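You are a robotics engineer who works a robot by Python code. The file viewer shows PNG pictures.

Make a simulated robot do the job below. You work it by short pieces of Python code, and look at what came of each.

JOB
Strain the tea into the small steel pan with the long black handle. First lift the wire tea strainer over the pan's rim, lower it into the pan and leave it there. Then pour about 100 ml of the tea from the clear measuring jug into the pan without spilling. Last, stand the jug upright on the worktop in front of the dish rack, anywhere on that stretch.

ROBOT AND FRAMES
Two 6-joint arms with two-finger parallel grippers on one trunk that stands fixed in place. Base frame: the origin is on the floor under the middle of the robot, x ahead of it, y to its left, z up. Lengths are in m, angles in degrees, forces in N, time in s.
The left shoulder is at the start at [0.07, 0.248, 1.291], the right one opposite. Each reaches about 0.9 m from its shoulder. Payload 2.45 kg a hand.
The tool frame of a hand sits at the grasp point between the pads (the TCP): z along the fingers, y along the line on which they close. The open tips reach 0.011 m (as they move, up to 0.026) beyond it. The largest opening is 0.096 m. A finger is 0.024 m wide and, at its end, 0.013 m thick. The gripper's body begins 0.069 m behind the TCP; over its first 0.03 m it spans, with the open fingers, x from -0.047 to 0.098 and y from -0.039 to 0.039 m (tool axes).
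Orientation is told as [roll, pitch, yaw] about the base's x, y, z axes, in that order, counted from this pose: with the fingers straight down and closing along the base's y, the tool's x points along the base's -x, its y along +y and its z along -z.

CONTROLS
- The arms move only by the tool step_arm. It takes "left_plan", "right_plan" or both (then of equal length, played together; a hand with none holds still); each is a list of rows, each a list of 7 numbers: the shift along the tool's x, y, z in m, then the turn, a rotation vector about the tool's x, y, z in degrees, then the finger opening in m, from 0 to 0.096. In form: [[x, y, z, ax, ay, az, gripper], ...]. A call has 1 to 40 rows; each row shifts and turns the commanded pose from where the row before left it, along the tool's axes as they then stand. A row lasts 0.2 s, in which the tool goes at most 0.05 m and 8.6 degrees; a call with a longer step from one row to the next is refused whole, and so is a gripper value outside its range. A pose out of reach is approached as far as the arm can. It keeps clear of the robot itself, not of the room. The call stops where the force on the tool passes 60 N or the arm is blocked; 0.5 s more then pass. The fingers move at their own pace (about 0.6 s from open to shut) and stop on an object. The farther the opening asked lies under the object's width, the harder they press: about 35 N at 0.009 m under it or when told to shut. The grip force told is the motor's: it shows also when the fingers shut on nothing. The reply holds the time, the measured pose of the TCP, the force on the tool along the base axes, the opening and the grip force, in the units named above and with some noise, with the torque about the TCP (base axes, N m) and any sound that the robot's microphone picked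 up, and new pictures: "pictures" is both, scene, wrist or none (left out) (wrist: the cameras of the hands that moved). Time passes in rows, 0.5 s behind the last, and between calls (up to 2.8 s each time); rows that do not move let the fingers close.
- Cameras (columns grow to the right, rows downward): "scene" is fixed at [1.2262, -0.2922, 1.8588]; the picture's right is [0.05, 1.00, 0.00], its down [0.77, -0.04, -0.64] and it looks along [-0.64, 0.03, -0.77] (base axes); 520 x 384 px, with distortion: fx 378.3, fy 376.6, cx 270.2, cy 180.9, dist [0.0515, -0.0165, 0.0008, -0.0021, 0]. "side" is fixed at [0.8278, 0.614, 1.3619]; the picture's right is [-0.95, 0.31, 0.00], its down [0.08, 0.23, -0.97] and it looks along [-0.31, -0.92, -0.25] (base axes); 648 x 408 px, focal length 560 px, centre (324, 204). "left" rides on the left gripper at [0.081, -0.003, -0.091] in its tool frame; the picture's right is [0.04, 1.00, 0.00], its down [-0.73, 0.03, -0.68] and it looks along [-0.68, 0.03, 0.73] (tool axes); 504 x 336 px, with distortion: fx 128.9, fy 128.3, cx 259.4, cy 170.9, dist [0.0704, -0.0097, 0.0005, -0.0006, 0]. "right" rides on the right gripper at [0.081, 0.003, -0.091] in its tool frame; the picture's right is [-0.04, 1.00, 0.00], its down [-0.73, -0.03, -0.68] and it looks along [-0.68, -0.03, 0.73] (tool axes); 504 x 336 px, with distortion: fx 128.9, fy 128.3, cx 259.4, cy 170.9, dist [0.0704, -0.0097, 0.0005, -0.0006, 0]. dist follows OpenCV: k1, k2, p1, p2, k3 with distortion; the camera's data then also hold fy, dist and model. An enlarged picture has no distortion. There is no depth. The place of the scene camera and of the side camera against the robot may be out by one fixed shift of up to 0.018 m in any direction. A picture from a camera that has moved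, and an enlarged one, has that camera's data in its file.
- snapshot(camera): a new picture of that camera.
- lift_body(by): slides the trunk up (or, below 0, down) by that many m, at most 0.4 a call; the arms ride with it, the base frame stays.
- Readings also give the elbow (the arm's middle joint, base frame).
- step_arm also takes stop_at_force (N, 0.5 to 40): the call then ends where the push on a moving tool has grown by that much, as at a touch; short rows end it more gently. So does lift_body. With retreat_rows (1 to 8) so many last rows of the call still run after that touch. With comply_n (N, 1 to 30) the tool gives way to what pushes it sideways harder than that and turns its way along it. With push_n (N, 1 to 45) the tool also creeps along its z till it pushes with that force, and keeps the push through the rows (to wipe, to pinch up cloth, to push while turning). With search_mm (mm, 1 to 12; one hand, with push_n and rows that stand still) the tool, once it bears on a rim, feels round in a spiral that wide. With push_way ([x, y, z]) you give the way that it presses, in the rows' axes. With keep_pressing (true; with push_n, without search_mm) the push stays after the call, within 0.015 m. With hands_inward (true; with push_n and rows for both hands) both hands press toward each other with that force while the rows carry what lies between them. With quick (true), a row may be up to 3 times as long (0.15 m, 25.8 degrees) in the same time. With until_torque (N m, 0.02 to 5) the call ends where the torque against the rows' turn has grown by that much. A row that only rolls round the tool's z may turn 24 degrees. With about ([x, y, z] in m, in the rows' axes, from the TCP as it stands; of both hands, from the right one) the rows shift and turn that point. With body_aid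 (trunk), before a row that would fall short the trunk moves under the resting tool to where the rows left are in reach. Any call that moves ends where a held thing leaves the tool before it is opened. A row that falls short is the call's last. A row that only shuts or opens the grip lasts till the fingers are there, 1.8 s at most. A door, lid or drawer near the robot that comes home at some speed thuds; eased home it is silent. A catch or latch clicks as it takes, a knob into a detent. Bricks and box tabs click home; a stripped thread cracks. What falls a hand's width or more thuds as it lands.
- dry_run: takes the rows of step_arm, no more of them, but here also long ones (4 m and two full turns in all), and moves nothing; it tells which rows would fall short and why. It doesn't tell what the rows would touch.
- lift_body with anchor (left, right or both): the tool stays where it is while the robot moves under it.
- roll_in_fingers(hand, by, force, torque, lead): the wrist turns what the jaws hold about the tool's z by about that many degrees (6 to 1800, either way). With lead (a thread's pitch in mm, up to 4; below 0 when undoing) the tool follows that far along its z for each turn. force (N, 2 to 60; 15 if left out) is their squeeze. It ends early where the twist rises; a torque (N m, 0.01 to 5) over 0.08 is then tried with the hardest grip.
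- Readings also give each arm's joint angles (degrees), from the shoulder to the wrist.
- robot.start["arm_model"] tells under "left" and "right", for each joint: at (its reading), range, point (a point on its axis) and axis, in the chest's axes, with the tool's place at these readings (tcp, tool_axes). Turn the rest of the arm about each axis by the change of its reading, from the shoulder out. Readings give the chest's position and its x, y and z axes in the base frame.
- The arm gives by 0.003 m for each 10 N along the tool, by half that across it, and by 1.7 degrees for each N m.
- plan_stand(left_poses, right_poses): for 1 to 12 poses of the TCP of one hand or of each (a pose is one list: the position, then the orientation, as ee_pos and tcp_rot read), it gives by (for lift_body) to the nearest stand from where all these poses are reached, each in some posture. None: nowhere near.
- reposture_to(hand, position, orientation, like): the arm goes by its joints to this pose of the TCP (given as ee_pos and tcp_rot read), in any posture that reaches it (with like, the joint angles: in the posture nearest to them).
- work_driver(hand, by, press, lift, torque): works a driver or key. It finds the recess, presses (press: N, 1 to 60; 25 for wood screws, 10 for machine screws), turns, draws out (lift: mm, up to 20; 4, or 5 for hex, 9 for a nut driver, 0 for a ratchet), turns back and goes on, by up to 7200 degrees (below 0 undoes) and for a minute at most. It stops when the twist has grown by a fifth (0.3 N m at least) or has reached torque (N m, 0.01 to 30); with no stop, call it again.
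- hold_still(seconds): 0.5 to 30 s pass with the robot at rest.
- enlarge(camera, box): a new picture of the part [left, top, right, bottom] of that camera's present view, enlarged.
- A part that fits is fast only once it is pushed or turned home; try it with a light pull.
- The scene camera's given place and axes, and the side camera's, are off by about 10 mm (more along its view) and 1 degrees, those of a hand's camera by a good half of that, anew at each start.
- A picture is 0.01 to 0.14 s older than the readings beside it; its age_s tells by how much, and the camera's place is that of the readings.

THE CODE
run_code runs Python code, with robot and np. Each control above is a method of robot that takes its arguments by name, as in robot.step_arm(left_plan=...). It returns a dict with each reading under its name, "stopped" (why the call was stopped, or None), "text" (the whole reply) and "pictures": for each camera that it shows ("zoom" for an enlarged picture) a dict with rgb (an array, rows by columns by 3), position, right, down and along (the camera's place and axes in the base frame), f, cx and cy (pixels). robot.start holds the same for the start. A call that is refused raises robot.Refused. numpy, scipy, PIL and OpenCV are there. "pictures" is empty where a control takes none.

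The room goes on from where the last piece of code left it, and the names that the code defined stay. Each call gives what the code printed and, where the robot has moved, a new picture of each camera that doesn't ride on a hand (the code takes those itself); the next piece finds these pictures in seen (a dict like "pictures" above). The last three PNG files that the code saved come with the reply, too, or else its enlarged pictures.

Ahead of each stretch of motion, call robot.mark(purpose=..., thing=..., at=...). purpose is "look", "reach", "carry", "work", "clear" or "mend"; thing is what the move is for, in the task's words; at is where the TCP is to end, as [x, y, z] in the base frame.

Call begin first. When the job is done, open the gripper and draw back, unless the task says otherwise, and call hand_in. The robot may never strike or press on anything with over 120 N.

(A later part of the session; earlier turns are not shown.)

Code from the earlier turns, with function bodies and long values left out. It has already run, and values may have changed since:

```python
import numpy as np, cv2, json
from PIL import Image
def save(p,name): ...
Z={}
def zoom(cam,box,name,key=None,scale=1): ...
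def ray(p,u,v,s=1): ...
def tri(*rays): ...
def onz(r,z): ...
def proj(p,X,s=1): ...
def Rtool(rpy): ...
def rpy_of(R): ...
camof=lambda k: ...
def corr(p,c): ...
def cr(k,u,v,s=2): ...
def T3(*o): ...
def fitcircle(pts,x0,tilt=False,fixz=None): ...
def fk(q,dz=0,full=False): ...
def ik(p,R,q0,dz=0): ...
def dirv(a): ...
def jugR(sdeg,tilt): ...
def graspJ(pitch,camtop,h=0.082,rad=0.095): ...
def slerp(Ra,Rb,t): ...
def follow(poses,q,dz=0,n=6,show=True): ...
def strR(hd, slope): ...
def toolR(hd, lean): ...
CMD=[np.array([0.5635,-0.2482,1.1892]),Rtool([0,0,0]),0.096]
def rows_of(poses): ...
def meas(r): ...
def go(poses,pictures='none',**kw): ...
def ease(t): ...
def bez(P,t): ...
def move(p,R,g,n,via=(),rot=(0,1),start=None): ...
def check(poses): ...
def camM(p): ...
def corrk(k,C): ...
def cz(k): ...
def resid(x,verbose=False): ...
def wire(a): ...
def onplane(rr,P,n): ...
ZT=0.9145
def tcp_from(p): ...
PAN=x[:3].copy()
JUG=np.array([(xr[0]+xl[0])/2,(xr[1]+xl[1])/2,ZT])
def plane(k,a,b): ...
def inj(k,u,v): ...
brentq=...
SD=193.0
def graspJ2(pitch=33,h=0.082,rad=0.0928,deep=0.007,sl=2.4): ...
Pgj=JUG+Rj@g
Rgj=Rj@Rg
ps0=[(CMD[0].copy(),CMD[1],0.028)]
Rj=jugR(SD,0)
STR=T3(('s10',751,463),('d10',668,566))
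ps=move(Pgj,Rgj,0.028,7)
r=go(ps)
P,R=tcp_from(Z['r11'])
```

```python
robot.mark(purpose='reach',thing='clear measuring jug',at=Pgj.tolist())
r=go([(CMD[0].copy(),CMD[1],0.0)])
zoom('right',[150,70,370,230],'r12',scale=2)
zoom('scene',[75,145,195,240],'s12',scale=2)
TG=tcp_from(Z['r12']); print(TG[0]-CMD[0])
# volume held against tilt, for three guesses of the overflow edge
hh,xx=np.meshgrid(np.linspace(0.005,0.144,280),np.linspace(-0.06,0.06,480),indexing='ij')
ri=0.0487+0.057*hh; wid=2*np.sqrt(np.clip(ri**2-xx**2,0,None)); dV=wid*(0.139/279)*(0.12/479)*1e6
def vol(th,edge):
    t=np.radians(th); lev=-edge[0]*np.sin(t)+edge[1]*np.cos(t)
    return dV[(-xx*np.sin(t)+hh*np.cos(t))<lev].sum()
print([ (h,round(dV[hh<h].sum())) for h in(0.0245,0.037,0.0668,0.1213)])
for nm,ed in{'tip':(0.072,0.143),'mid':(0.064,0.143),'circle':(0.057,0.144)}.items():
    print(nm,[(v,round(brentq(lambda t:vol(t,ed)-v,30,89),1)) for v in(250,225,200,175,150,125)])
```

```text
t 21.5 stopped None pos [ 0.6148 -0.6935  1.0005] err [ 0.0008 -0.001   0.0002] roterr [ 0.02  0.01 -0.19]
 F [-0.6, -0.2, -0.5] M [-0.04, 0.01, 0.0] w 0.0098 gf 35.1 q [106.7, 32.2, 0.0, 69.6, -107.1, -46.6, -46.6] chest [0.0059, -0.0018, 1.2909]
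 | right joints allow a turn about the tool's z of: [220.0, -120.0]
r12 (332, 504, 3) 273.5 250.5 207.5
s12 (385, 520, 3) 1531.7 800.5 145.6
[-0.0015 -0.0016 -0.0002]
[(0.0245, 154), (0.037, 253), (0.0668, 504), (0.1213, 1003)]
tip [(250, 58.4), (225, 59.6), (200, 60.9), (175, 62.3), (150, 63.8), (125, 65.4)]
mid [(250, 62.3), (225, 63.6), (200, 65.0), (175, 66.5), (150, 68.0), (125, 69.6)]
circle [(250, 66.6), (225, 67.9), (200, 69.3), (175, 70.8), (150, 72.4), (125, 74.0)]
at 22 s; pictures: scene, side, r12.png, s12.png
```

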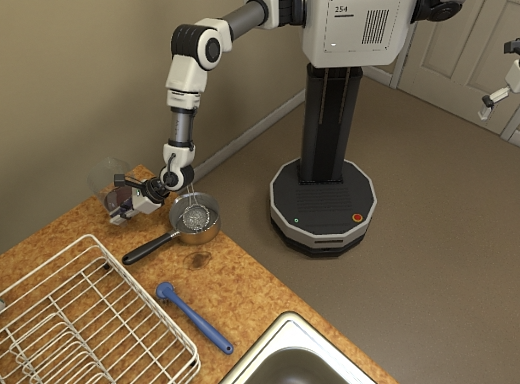

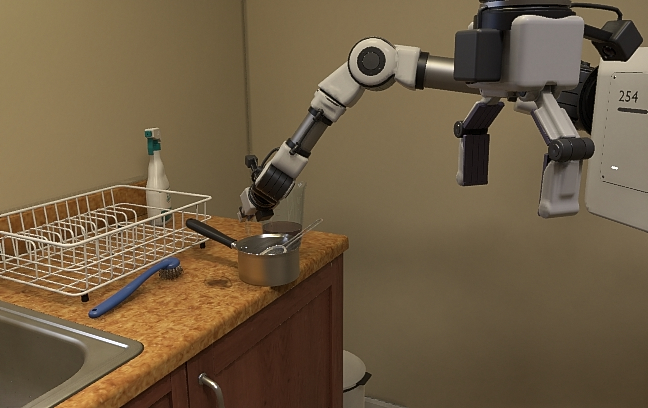

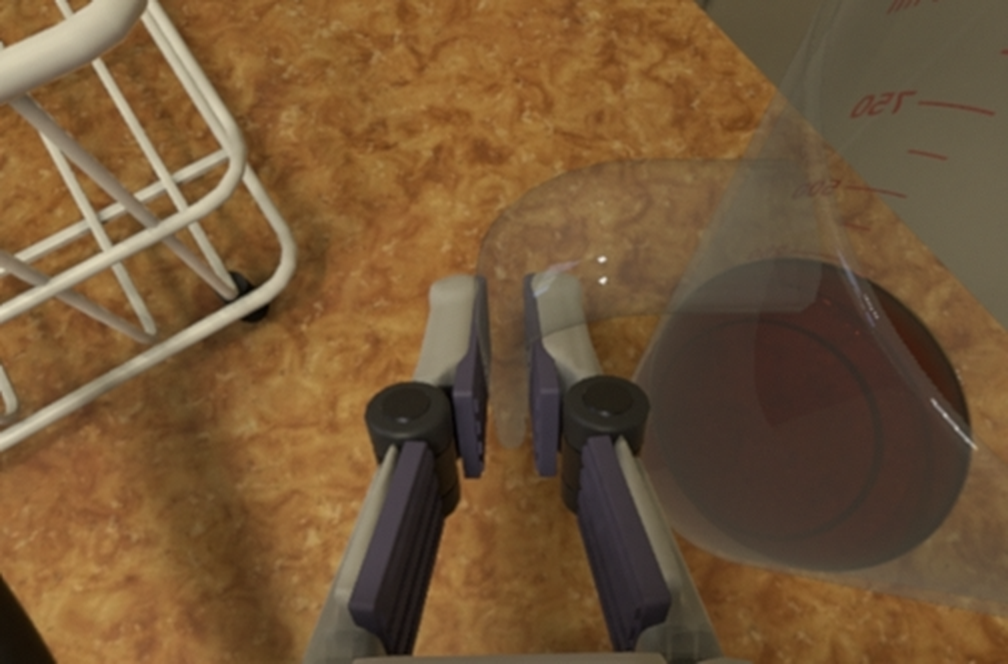

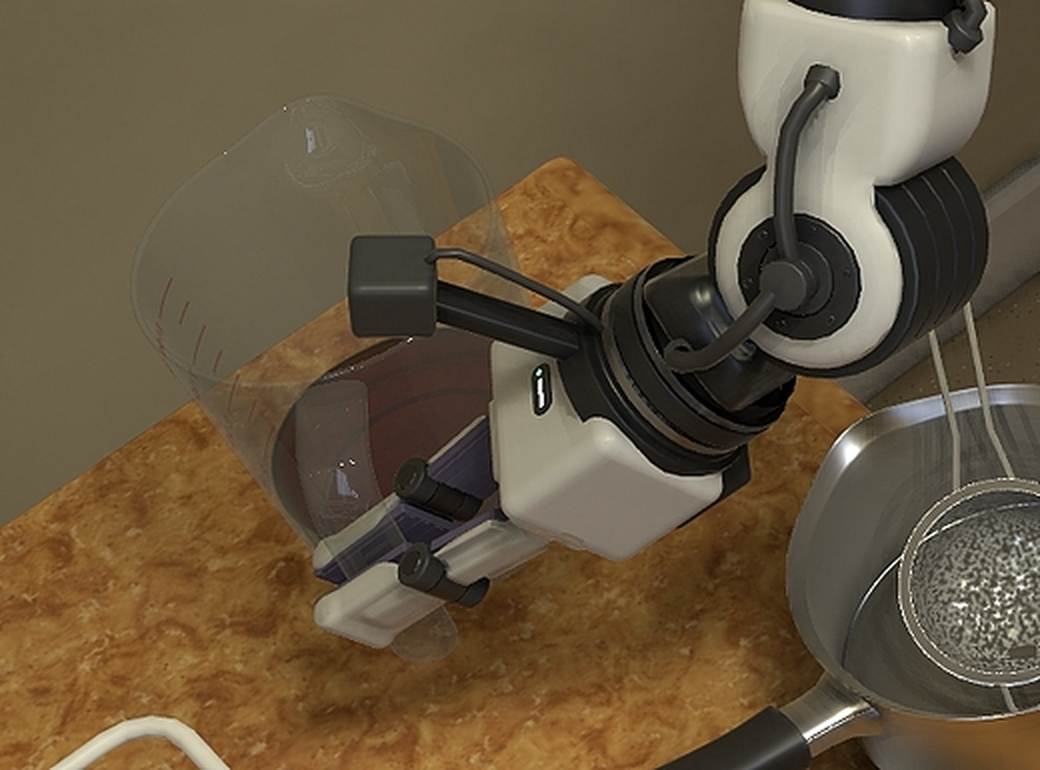

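```python
Rj0=jugR(SD,0); gJ=Rj0.T@(CMD[0]-JUG); RgJ=Rj0.T@CMD[1]
def jpose(base,Rj): return base+Rj@gJ,Rj@RgJ,0.0
PD=208.0
robot.mark(purpose='carry',thing='clear measuring jug',at=[0.72,-0.44,1.13])
tg=CMD[0]+[0.012,0.02,0.112]
ps=move(tg,CMD[1],0.0,10,via=[CMD[0]+[0,0,0.07]]); check(ps)
r=go(ps+[ps[-1]]*2)
zoom('right',[150,70,370,230],'r13',scale=2)
zoom('side',[215,125,345,235],'d13',scale=2)
zoom('scene',[60,120,190,220],'s13',scale=2)
```

```text
rows 10 max step 0.0174 max turn 0.0
t 25.0 stopped None pos [ 0.6228 -0.6725  1.113 ] err [-0.0032  0.      0.0007] roterr [ 0.15 -0.07 -0.22]
 F [-0.2, 0.6, -3.8] M [0.1, -0.33, -0.01] w 0.0098 gf 35.4 q [122.4, 32.2, 0.0, 77.3, -103.2, -52.9, -56.2] chest [0.0056, -0.002, 1.2884]
 | right joints allow a turn about the tool's z of: [230.0, -110.0]
r13 (332, 504, 3) 273.5 250.5 207.5
d13 (408, 648, 3) 2078.9 487.2 293.0
s13 (385, 520, 3) 1456.6 811.5 234.5
at 25 s; pictures: scene, side, r13.png, d13.png, s13.png
```

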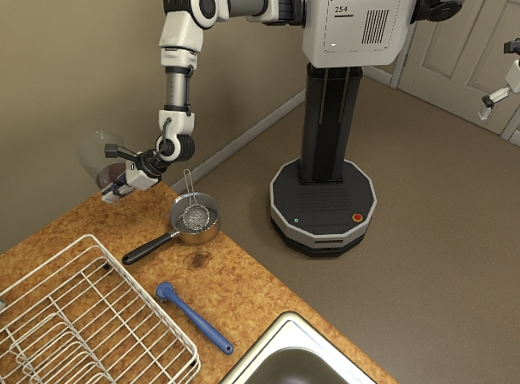

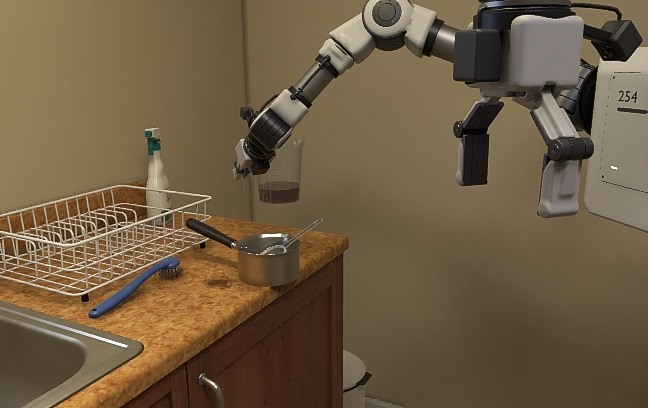

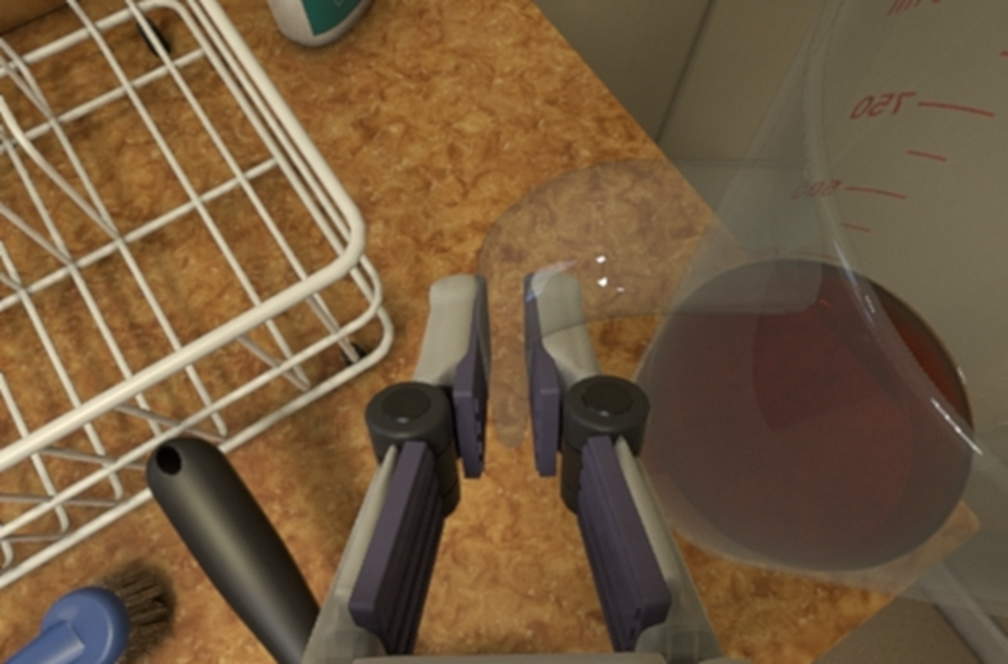

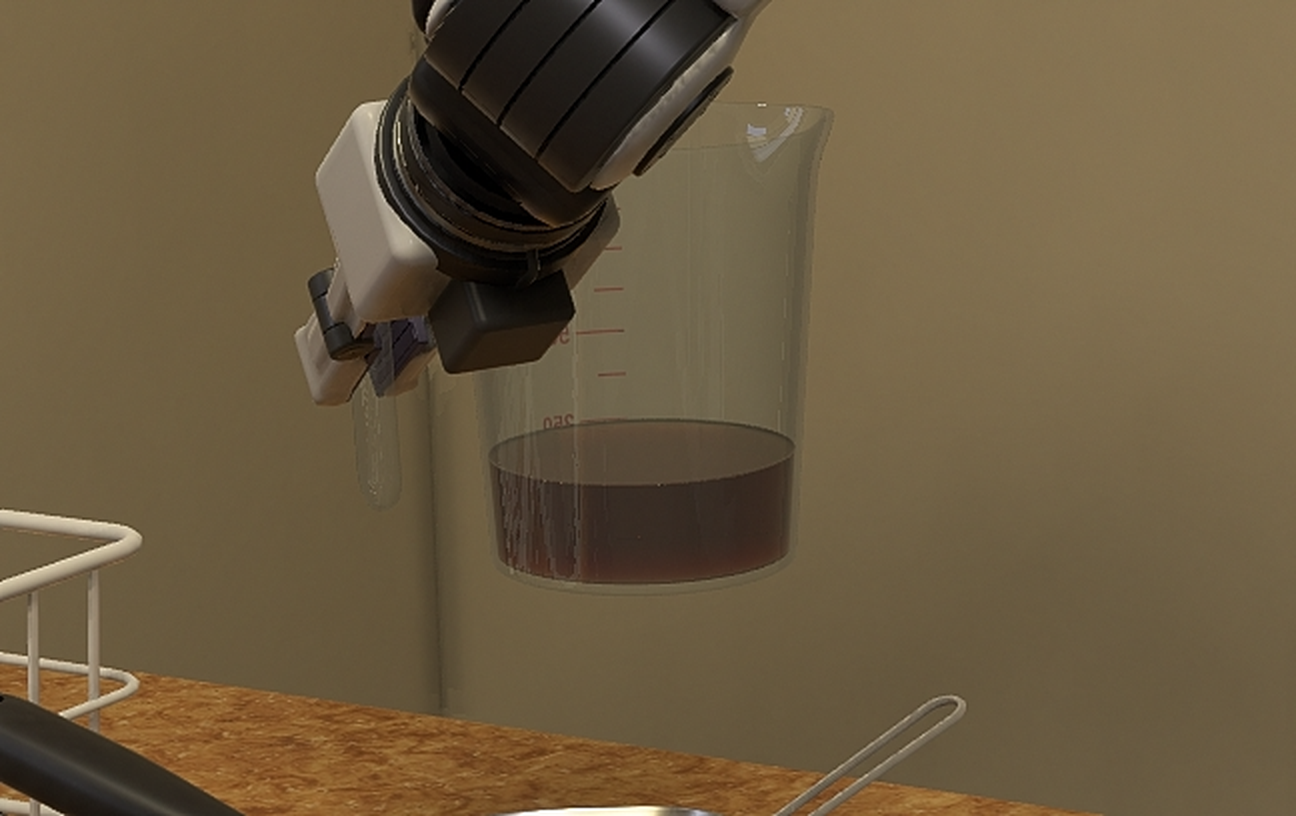

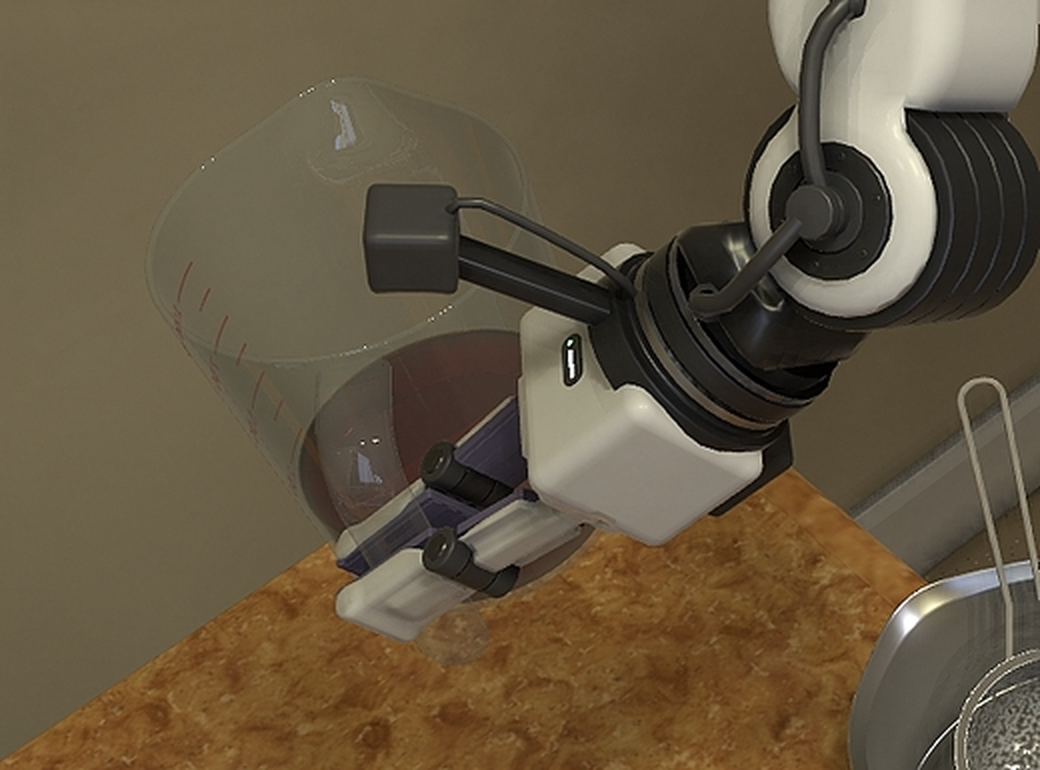

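```python
from scipy.spatial import cKDTree
def rout(h,a): return 0.0505+0.059*h+0.015*np.clip((h-0.10)/0.044,0,1)**1.7*np.exp(-(np.degrees(a)/22)**2)
A_,H_=np.meshgrid(np.linspace(-np.pi,np.pi,73),np.linspace(0,0.144,37))
JP=np.stack([rout(H_,A_)*np.cos(A_),rout(H_,A_)*np.sin(A_),H_],-1).reshape(-1,3)
JP=np.vstack([JP,[[rr_*np.cos(a),rr_*np.sin(a),0] for rr_ in np.linspace(0,0.05,11) for a in np.linspace(0,6.28,40)],[[-0.093,0,h] for h in np.linspace(0.026,0.13,20)]])
t=np.linspace(0,2*np.pi,150)
ring=PAN+0.0683*np.stack([np.cos(t),np.sin(t),0*t],1)
ph=np.linspace([0.66,-0.552,0.982],[0.762,-0.656,1.017],40)
SCp=np.array([0.602,-0.4985,0.957]); sh=np.linspace(SCp,[0.481,-0.523,1.02],40)
OB=cKDTree(np.vstack([ring,ph,sh,sh+[0,0.008,0],sh-[0,0.008,0]]))
LIP=np.array([0.073,0,0.143])
def clear(base,Rj):
    X=base+JP@Rj.T; return min(OB.query(X)[0].min(),X[:,2].min()-ZT)
lipxy=SCp-dirv(PD)*0.010
for th in(0,10,20,30,40,45,50,55,58,62,66,70,75):
    Rj=jugR(PD,th)
    for z in np.arange(1.2,0.97,-0.002):
        if clear(np.r_[lipxy[:2],z]-Rj@LIP,Rj)<0.012: break
    b=np.r_[lipxy[:2],z]-Rj@LIP
    print(th,round(z,3),'tcp',b+Rj@gJ)
```

```text
0 1.138 tcp [ 0.7546 -0.4107  1.0808]
10 1.13 tcp [ 0.7611 -0.4072  1.1025]
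20 1.118 tcp [ 0.763  -0.4062  1.121 ]
30 1.072 tcp [ 0.7602 -0.4077  1.1055]
40 1.044 tcp [ 0.7528 -0.4117  1.1069]
45 1.034 tcp [ 0.7474 -0.4145  1.1109]
50 1.026 tcp [ 0.7409 -0.418   1.1164]
55 1.018 tcp [ 0.7335 -0.4219  1.1211]
58 1.014 tcp [ 0.7285 -0.4246  1.1244]
62 1.008 tcp [ 0.7215 -0.4283  1.1277]
66 1.004 tcp [ 0.7138 -0.4324  1.1324]
70 1.0 tcp [ 0.7056 -0.4367  1.1364]
75 0.994 tcp [ 0.6948 -0.4425  1.1395]
at 25 s; pictures: none, as the robot has not moved
```

```python
from scipy.interpolate import PchipInterpolator
def jstate():
    Rj=CMD[1]@RgJ.T; b=CMD[0]-Rj@gJ; return b,Rj
b,Rj=jstate(); lip0=b+Rj@LIP; print(lip0)
zl=PchipInterpolator([0,15,30,42,53,58,64,70,76],[lip0[2],1.140,1.095,1.055,1.028,1.019,1.011,1.004,0.998])
def pourpose(th,xy=None,hd=None):
    Rj=jugR(PD if hd is None else hd,th); lip=np.r_[(lipxy if xy is None else xy)[:2],float(zl(th))]
    return jpose(lip-Rj@LIP,Rj)
N=30; ps=[]
for i in range(1,N+1):
    t=i/N; a=ease(min(t/0.62,1)); th=53*ease(np.clip((t-0.38)/0.62,0,1))
    ps.append(pourpose(th,lip0+(lipxy-lip0)*a,SD+(PD-SD)*a))
check(ps); q=np.array(r['right_joint angles']); mc=9
for i,(p,R_,g_) in enumerate(ps):
    Rj=R_@RgJ.T; c=clear(p-Rj@gJ,Rj); mc=min(mc,c); q,e=ik(p,R_,q)
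    if i%3==2: print(p,round(c,3),q.round(0),round(e,1))
d=robot.dry_run(right_plan=rows_of(ps))['text']; print(d,mc)
assert 'every row' in d and mc>0.012
robot.mark(purpose='carry',thing='clear measuring jug',at=ps[-1][0].tolist())
r=go(ps+[ps[-1]]*3)
zoom('side',[190,160,330,290],'d14',scale=2)
zoom('scene',[150,165,260,260],'s14',scale=2)
rr=robot.snapshot(camera='right'); Z['r14']=rr['pictures']['right']; Image.fromarray(Z['r14']['rgb']).resize((1008,672),Image.LANCZOS).save('r14.png')
```

```text
[ 0.4656 -0.7156  1.1695]
rows 30 max step 0.0235 max turn 4.27
[ 0.6353 -0.6542  1.1123] 0.086 [ 120.   29.    0.   76. -101.  -52.  -57.] 0.0
[ 0.6585 -0.608   1.1123] 0.05 [120.  24.   0.  76. -98. -51. -55.] 0.0
[ 0.6885 -0.5474  1.1123] 0.042 [118.  16.   0.  75. -93. -50. -56.] 0.0
[ 0.7187 -0.4857  1.1125] 0.039 [116.   9.   0.  73. -87. -50. -57.] 0.0
[ 0.7465 -0.4341  1.119 ] 0.038 [116.   4.   0.  70. -85. -47. -54.] 0.0
[ 0.7624 -0.4072  1.1279] 0.023 [117.   2.   0.  73. -90. -43. -41.] 0.0
[ 0.7613 -0.4072  1.1288] 0.023 [ 119.    3.    0.   79. -106.  -40.  -17.] 0.0
[ 0.7528 -0.4117  1.1239] 0.023 [ 120.    6.    0.   86. -125.  -41.   10.] 0.0
[ 0.7419 -0.4175  1.1246] 0.018 [ 121.    8.    0.   91. -137.  -46.   27.] 0.0
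[ 0.7366 -0.4203  1.1261] 0.017 [ 121.    9.    0.   93. -142.  -48.   33.] 0.0
every row is in reach 0.016794303716656273
t 32.1 stopped None pos [ 0.7354 -0.421   1.1291] err [-0.0012 -0.0007  0.003 ] roterr [-0.1   0.13  0.  ]
 F [0.6, -0.1, -4.3] M [0.09, -0.07, 0.01] w 0.0098 gf 34.7 q [122.5, 8.9, 0.0, 94.7, -142.1, -49.2, 33.7] chest [0.0063, -0.001, 1.2904]
 | right joints allow a turn about the tool's z of: [140.0, -200.0]
d14 (408, 648, 3) 1759.1 524.9 138.1
s14 (385, 520, 3) 1530.3 521.9 64.5
at 32 s; pictures: scene, side, d14.png, s14.png, r14.png
```

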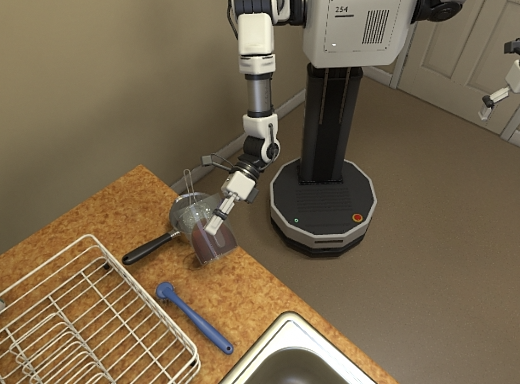

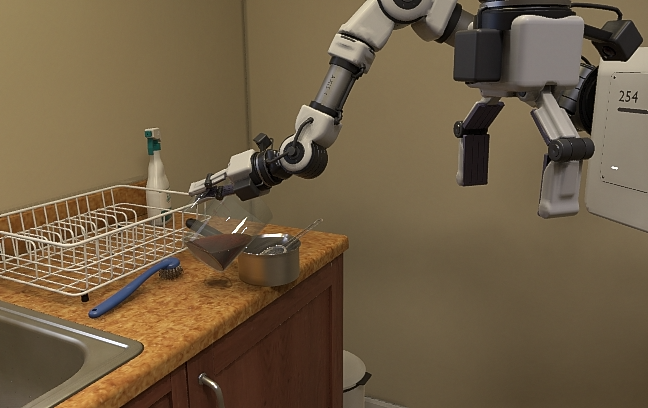

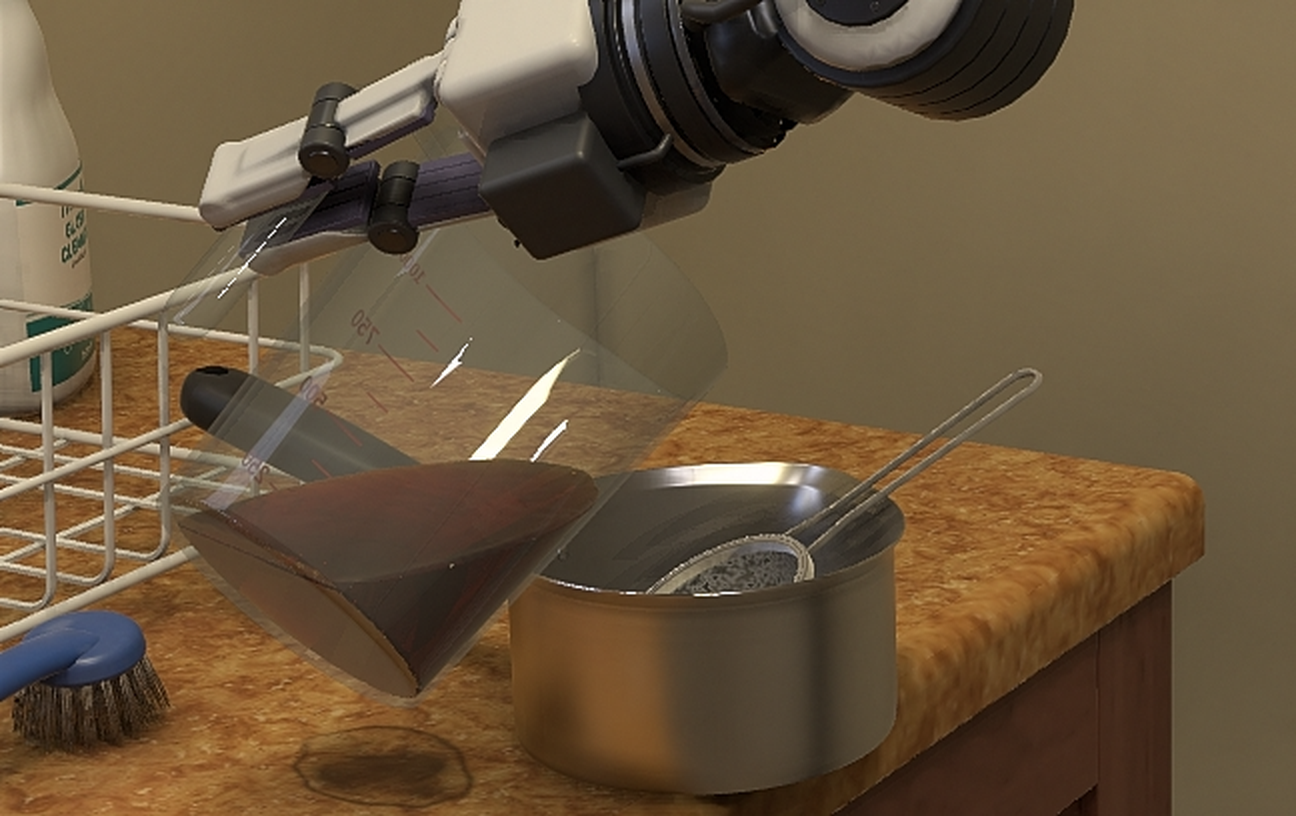

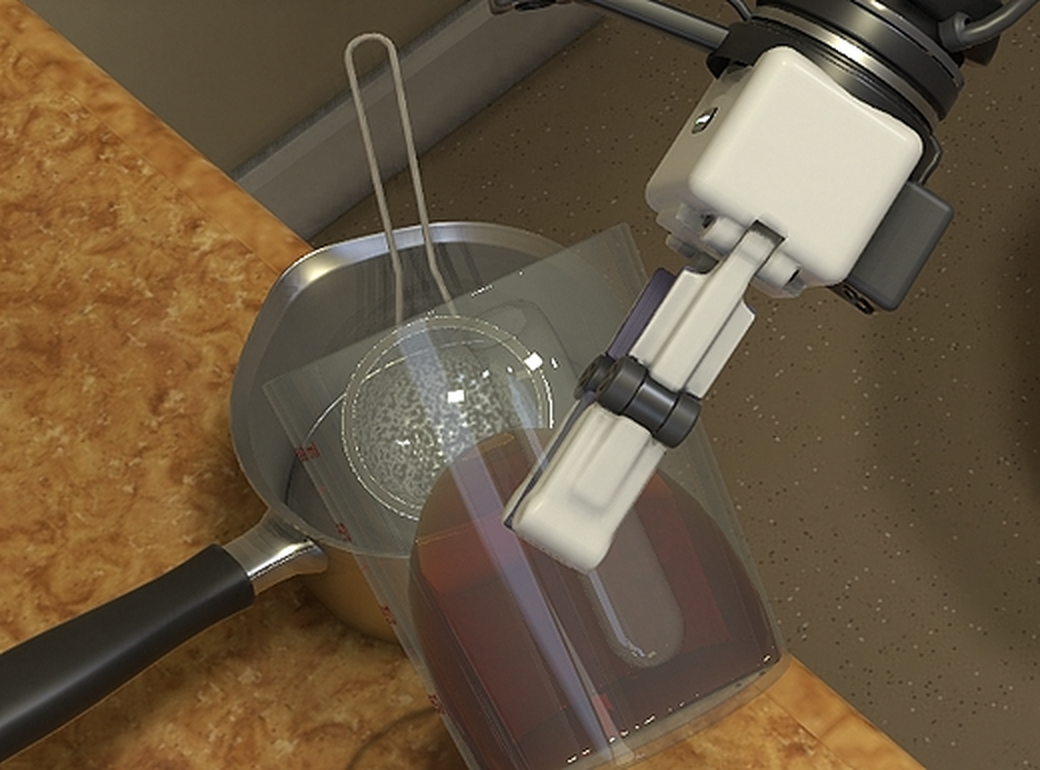

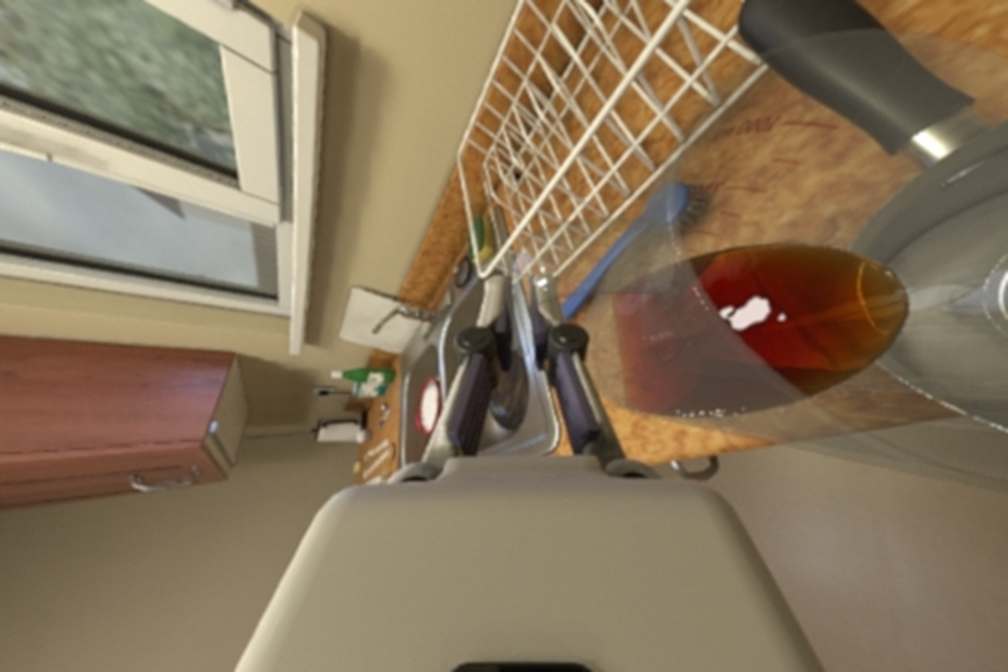

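```python
gA=Rj0.T@(TG[0]-JUG); RgA=Rj0.T@TG[1]
def jactual(T):
    Rj=T[1]@RgA.T; return T[0]-Rj@gA,Rj
def level_for(V,Rj):
    n=Rj[2]; th=np.arctan2(-n[0],n[2]); zz=-xx*np.sin(th)+hh*np.cos(th)
    return brentq(lambda L:dV[zz<L].sum()-V,-0.06,0.15),th
def liq_outline(V,b,Rj,inset=0.0008):
    L,th=level_for(V,Rj); n=Rj[2]; pts=[]
    for a in np.linspace(-np.pi,np.pi,181):
        c,s=np.cos(a),np.sin(a); k=n[0]*c+n[1]*s
        h=(L-(0.0487-inset)*k)/(n[2]+0.057*k)
        if h>=0.005: rr_=0.0487-inset+0.057*h; pts.append([rr_*c,rr_*s,h])
    return b+np.array(pts)@Rj.T
def overlay(k,T,Vs,name=None,pan=()):
    b,Rj=jactual(T); p=cz(k); im=np.array(Image.fromarray(p['rgb'].astype(np.uint8)).resize((p['rgb'].shape[1]*2,p['rgb'].shape[0]*2),Image.LANCZOS))
    def dots(X,col):
        for u,v in proj(p,X,2):
            if abs(u)<5000 and abs(v)<5000: cv2.circle(im,(int(round(u)),int(round(v))),1,col,-1)
    a=np.linspace(-np.pi,np.pi,73)
    for h in(0,0.144): dots(b+np.stack([rout(h,a)*np.cos(a),rout(h,a)*np.sin(a),h+0*a],1)@Rj.T,(0,255,0))
    for V,col in zip(Vs,[(0,255,255),(255,255,0),(255,0,255)]): dots(liq_outline(V,b,Rj)[::2],col)
    for V,col in zip(pan,[(0,255,255),(255,255,0),(255,0,255)]): dots(np.stack([PAN[0]+0.063*np.cos(a),PAN[1]+0.063*np.sin(a),0.9175+V/124.7/100+0*a],1),col)
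    Image.fromarray(im).save((name or k+'o')+'.png')
T=tcp_from(Z['r14']); b,Rj=jactual(T); print('lip',b+Rj@LIP,'tilt',np.degrees(np.arccos(Rj[2,2])),'roll',np.degrees(Rj[2,1]))
for k in('d14','s14','r14'): overlay(k,T,[250])
```

```text
lip [ 0.6092 -0.4944  1.0302] tilt 52.992396699804715 roll 0.22127263716795306
at 32 s; pictures: d14o.png, s14o.png, r14o.png
```

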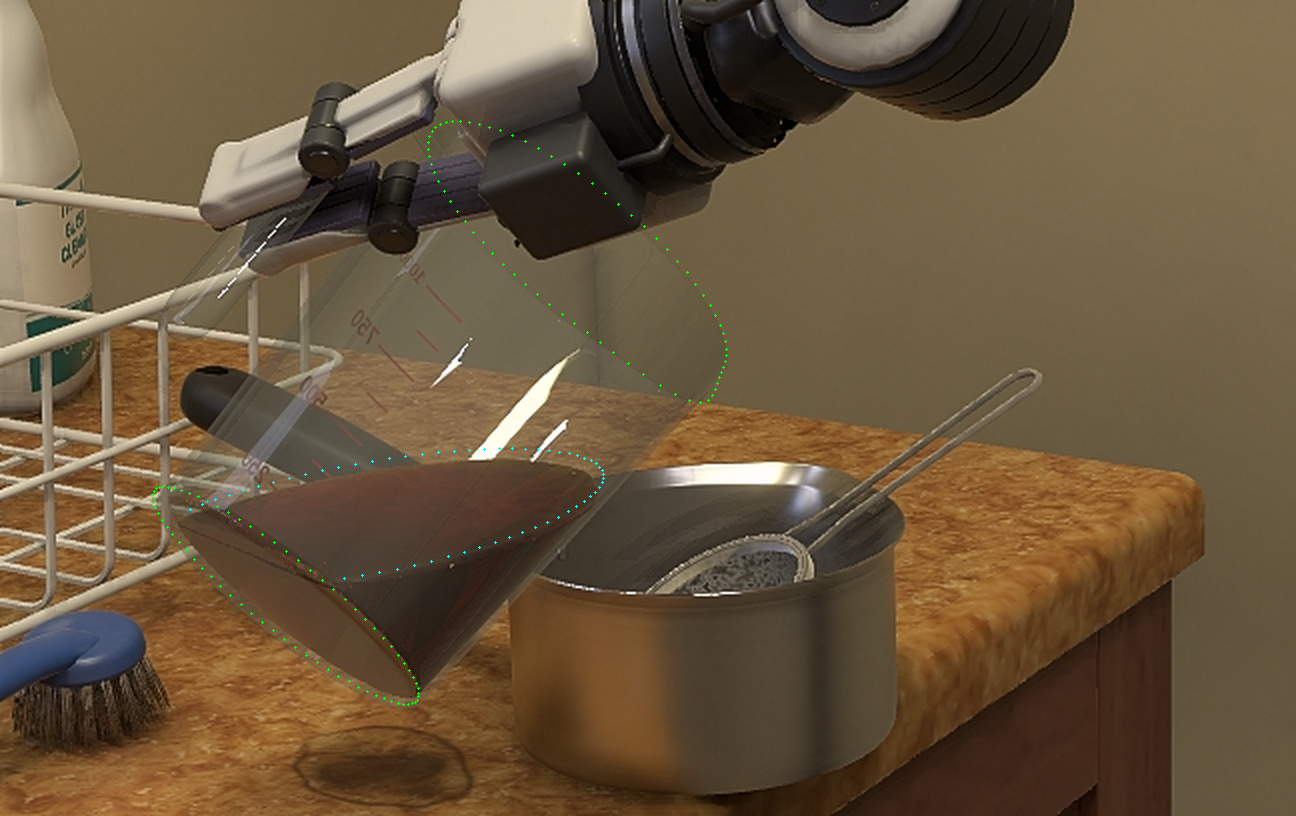

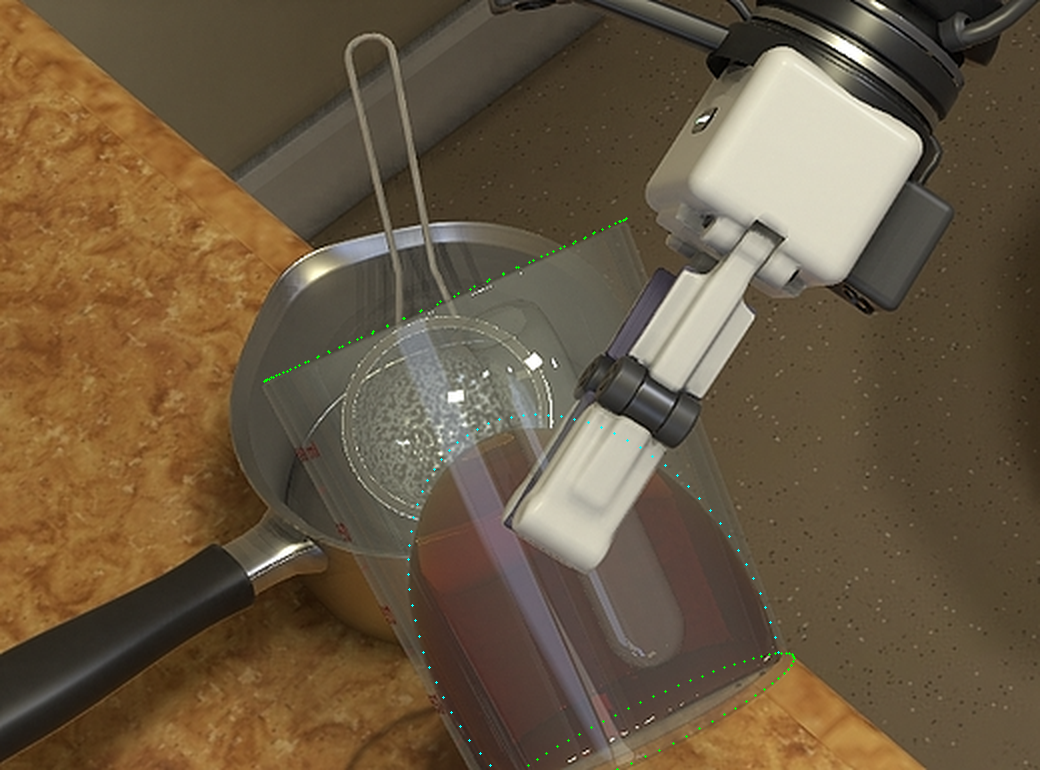

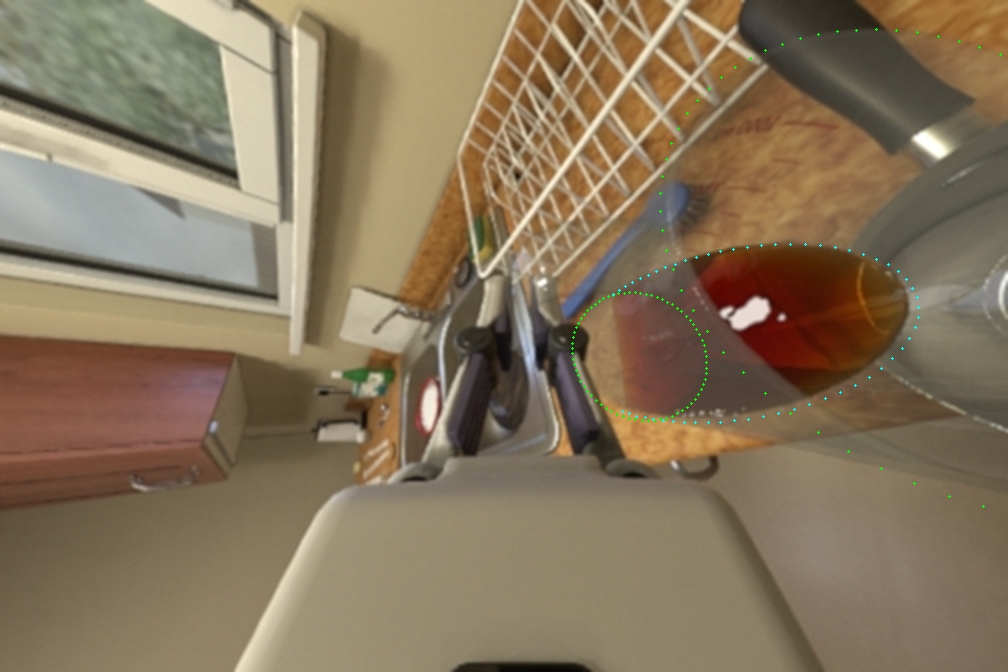

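```python
zoom('right',[290,105,500,225],'r15',scale=2)
robot.mark(purpose='work',thing='pour tea from the clear measuring jug through the strainer',at=pourpose(64)[0].tolist())
def tiltto(a,b,n): return [pourpose(a+(b-a)*ease(i/n)) for i in range(1,n+1)]
ps=tiltto(53,61,9)
r=go(ps+[ps[-1]]*2)
zoom('side',[200,195,320,285],'d16',scale=2)
zoom('right',[290,105,500,225],'r16',scale=2)
zoom('scene',[160,180,245,260],'s16',scale=2)
```

```text
r15 (332, 504, 3) 350.7 -81.8 181.3
t 34.5 stopped None pos [ 0.7231 -0.4296  1.1337] err [-0.0002 -0.0022  0.0015] roterr [-0.08  0.05 -0.47]
 F [-0.6, -0.2, -3.8] M [0.12, -0.08, 0.0] w 0.0098 gf 35.0 q [122.9, 11.3, 0.0, 98.7, -149.7, -55.4, 45.0] chest [0.0062, -0.0011, 1.2904]
 | right joints allow a turn about the tool's z of: [120.0, -210.0]
d16 (408, 648, 3) 2540.9 614.1 40.8
r16 (332, 504, 3) 350.7 -81.8 181.3
s16 (385, 520, 3) 1817.4 583.4 4.4
at 35 s; pictures: scene, side, d16.png, r16.png, s16.png
```

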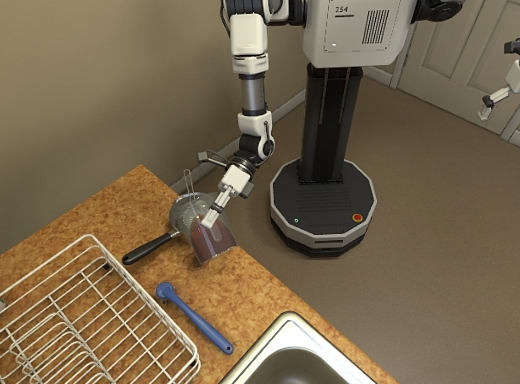

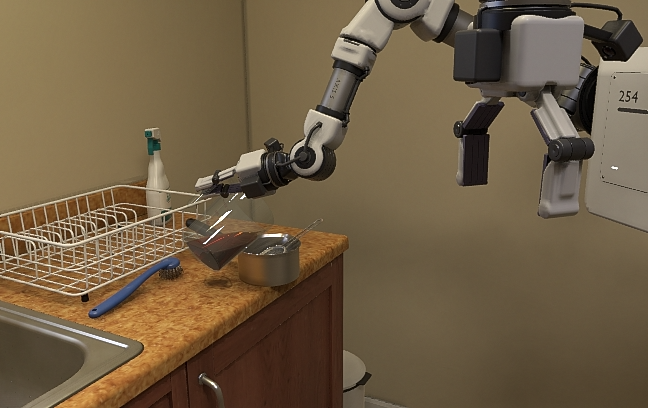

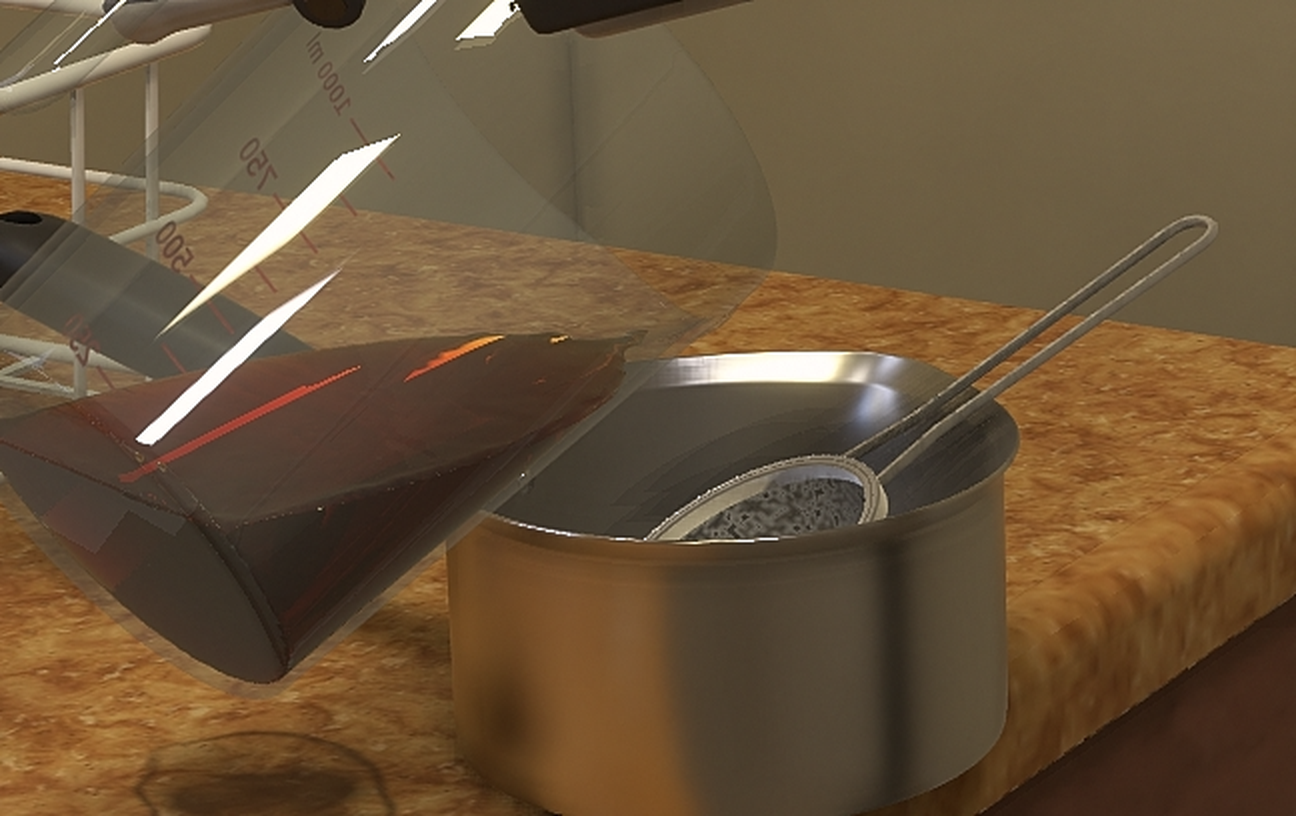

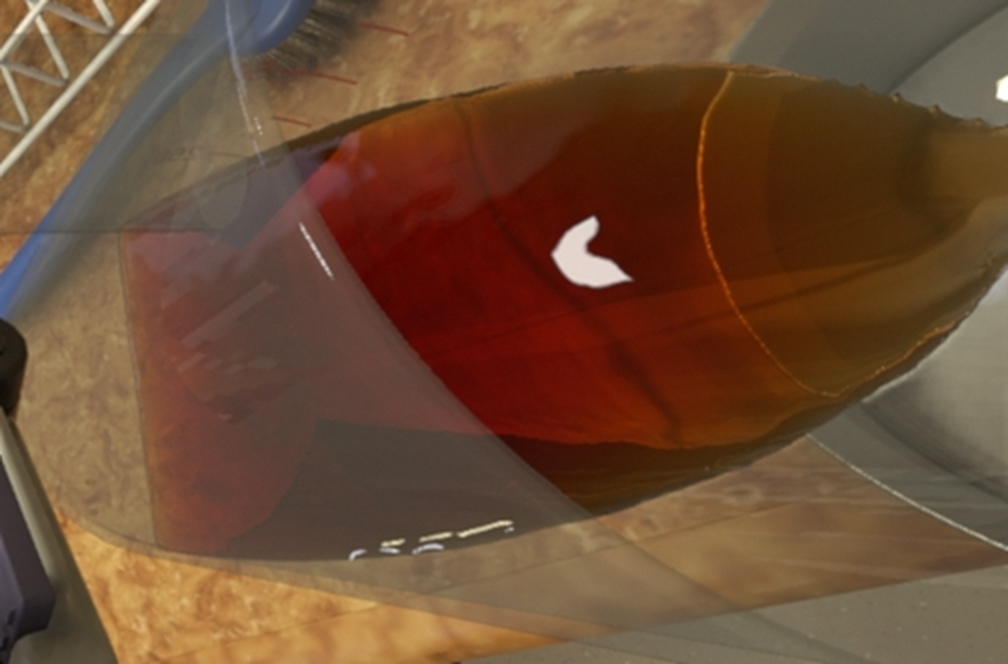

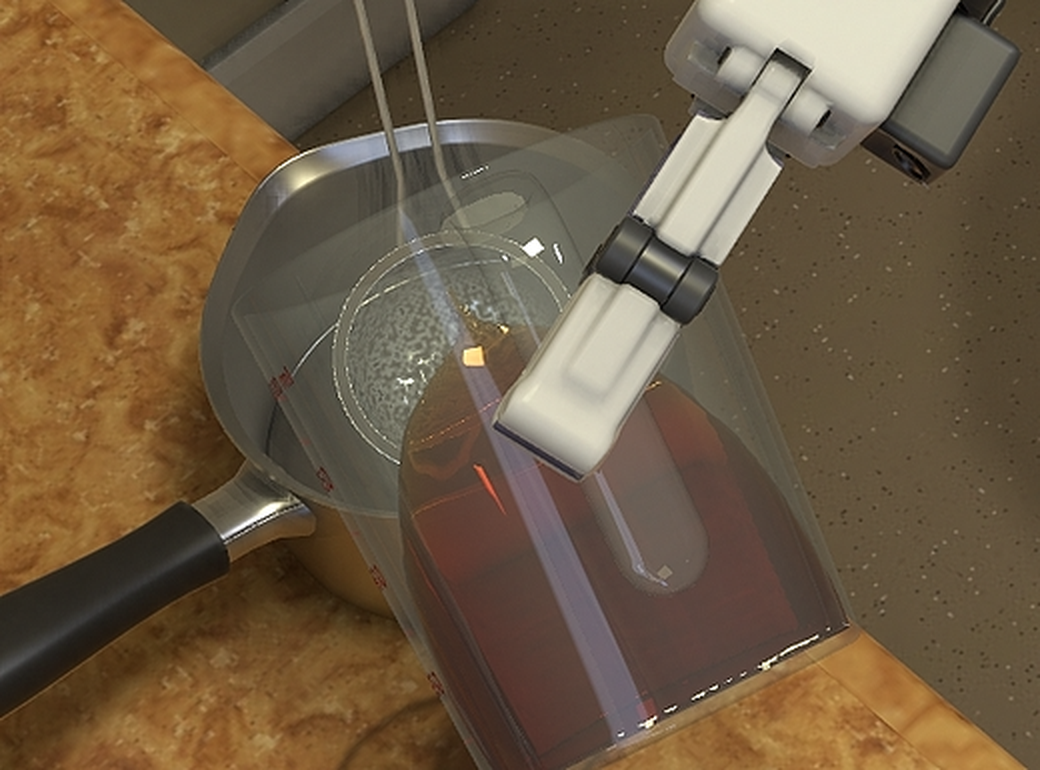

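```python
zoom('side',[235,215,290,255],'d17',scale=2)
zoom('right',[290,105,500,225],'r17',scale=2)
T=tcp_from(Z['r17']); b,Rj=jactual(T); print('lip',b+Rj@LIP,'tilt',np.degrees(np.arccos(Rj[2,2])),'roll',np.degrees(Rj[2,1]))
overlay('r17',T,[250,225]); overlay('d17',T,[250,225])
def chord(k,pts,T=None):
    T=T or tcp_from(Z[k]); b,Rj=jactual(T)
    X=np.array([Rj.T@(onplane(cr(k,*uv),b+Rj[:,2]*0.005,Rj[:,2])-b) for uv in pts]); n=Rj[2]; th=np.arctan2(-n[0],n[2])
    s=np.polyval(np.polyfit(X[:,1],X[:,0],1),0); L=-s*np.sin(th)+0.005*np.cos(th)
    return X,s,dV[(-xx*np.sin(th)+hh*np.cos(th))<L].sum(),'level over lip',L-(-LIP[0]*np.sin(th)+LIP[2]*np.cos(th))
print(chord('r16',[(121,238),(139,380),(157,540)]))
```

```text
d17 (408, 648, 3) 5717.0 951.3 -112.2
r17 (332, 504, 3) 350.7 -81.8 181.3
lip [ 0.6084 -0.4936  1.0137] tilt 60.82056793579477 roll 0.3572944766760479
(array([[-0.006 ,  0.0451,  0.005 ],
       [-0.0063,  0.0017,  0.005 ],
       [-0.0072, -0.0421,  0.005 ]]), np.float64(-0.006489062897302113), np.float64(215.09929633306177), 'level over lip', np.float64(0.002106089814616033))
at 35 s; pictures: r17.png, r17o.png, d17o.png
```

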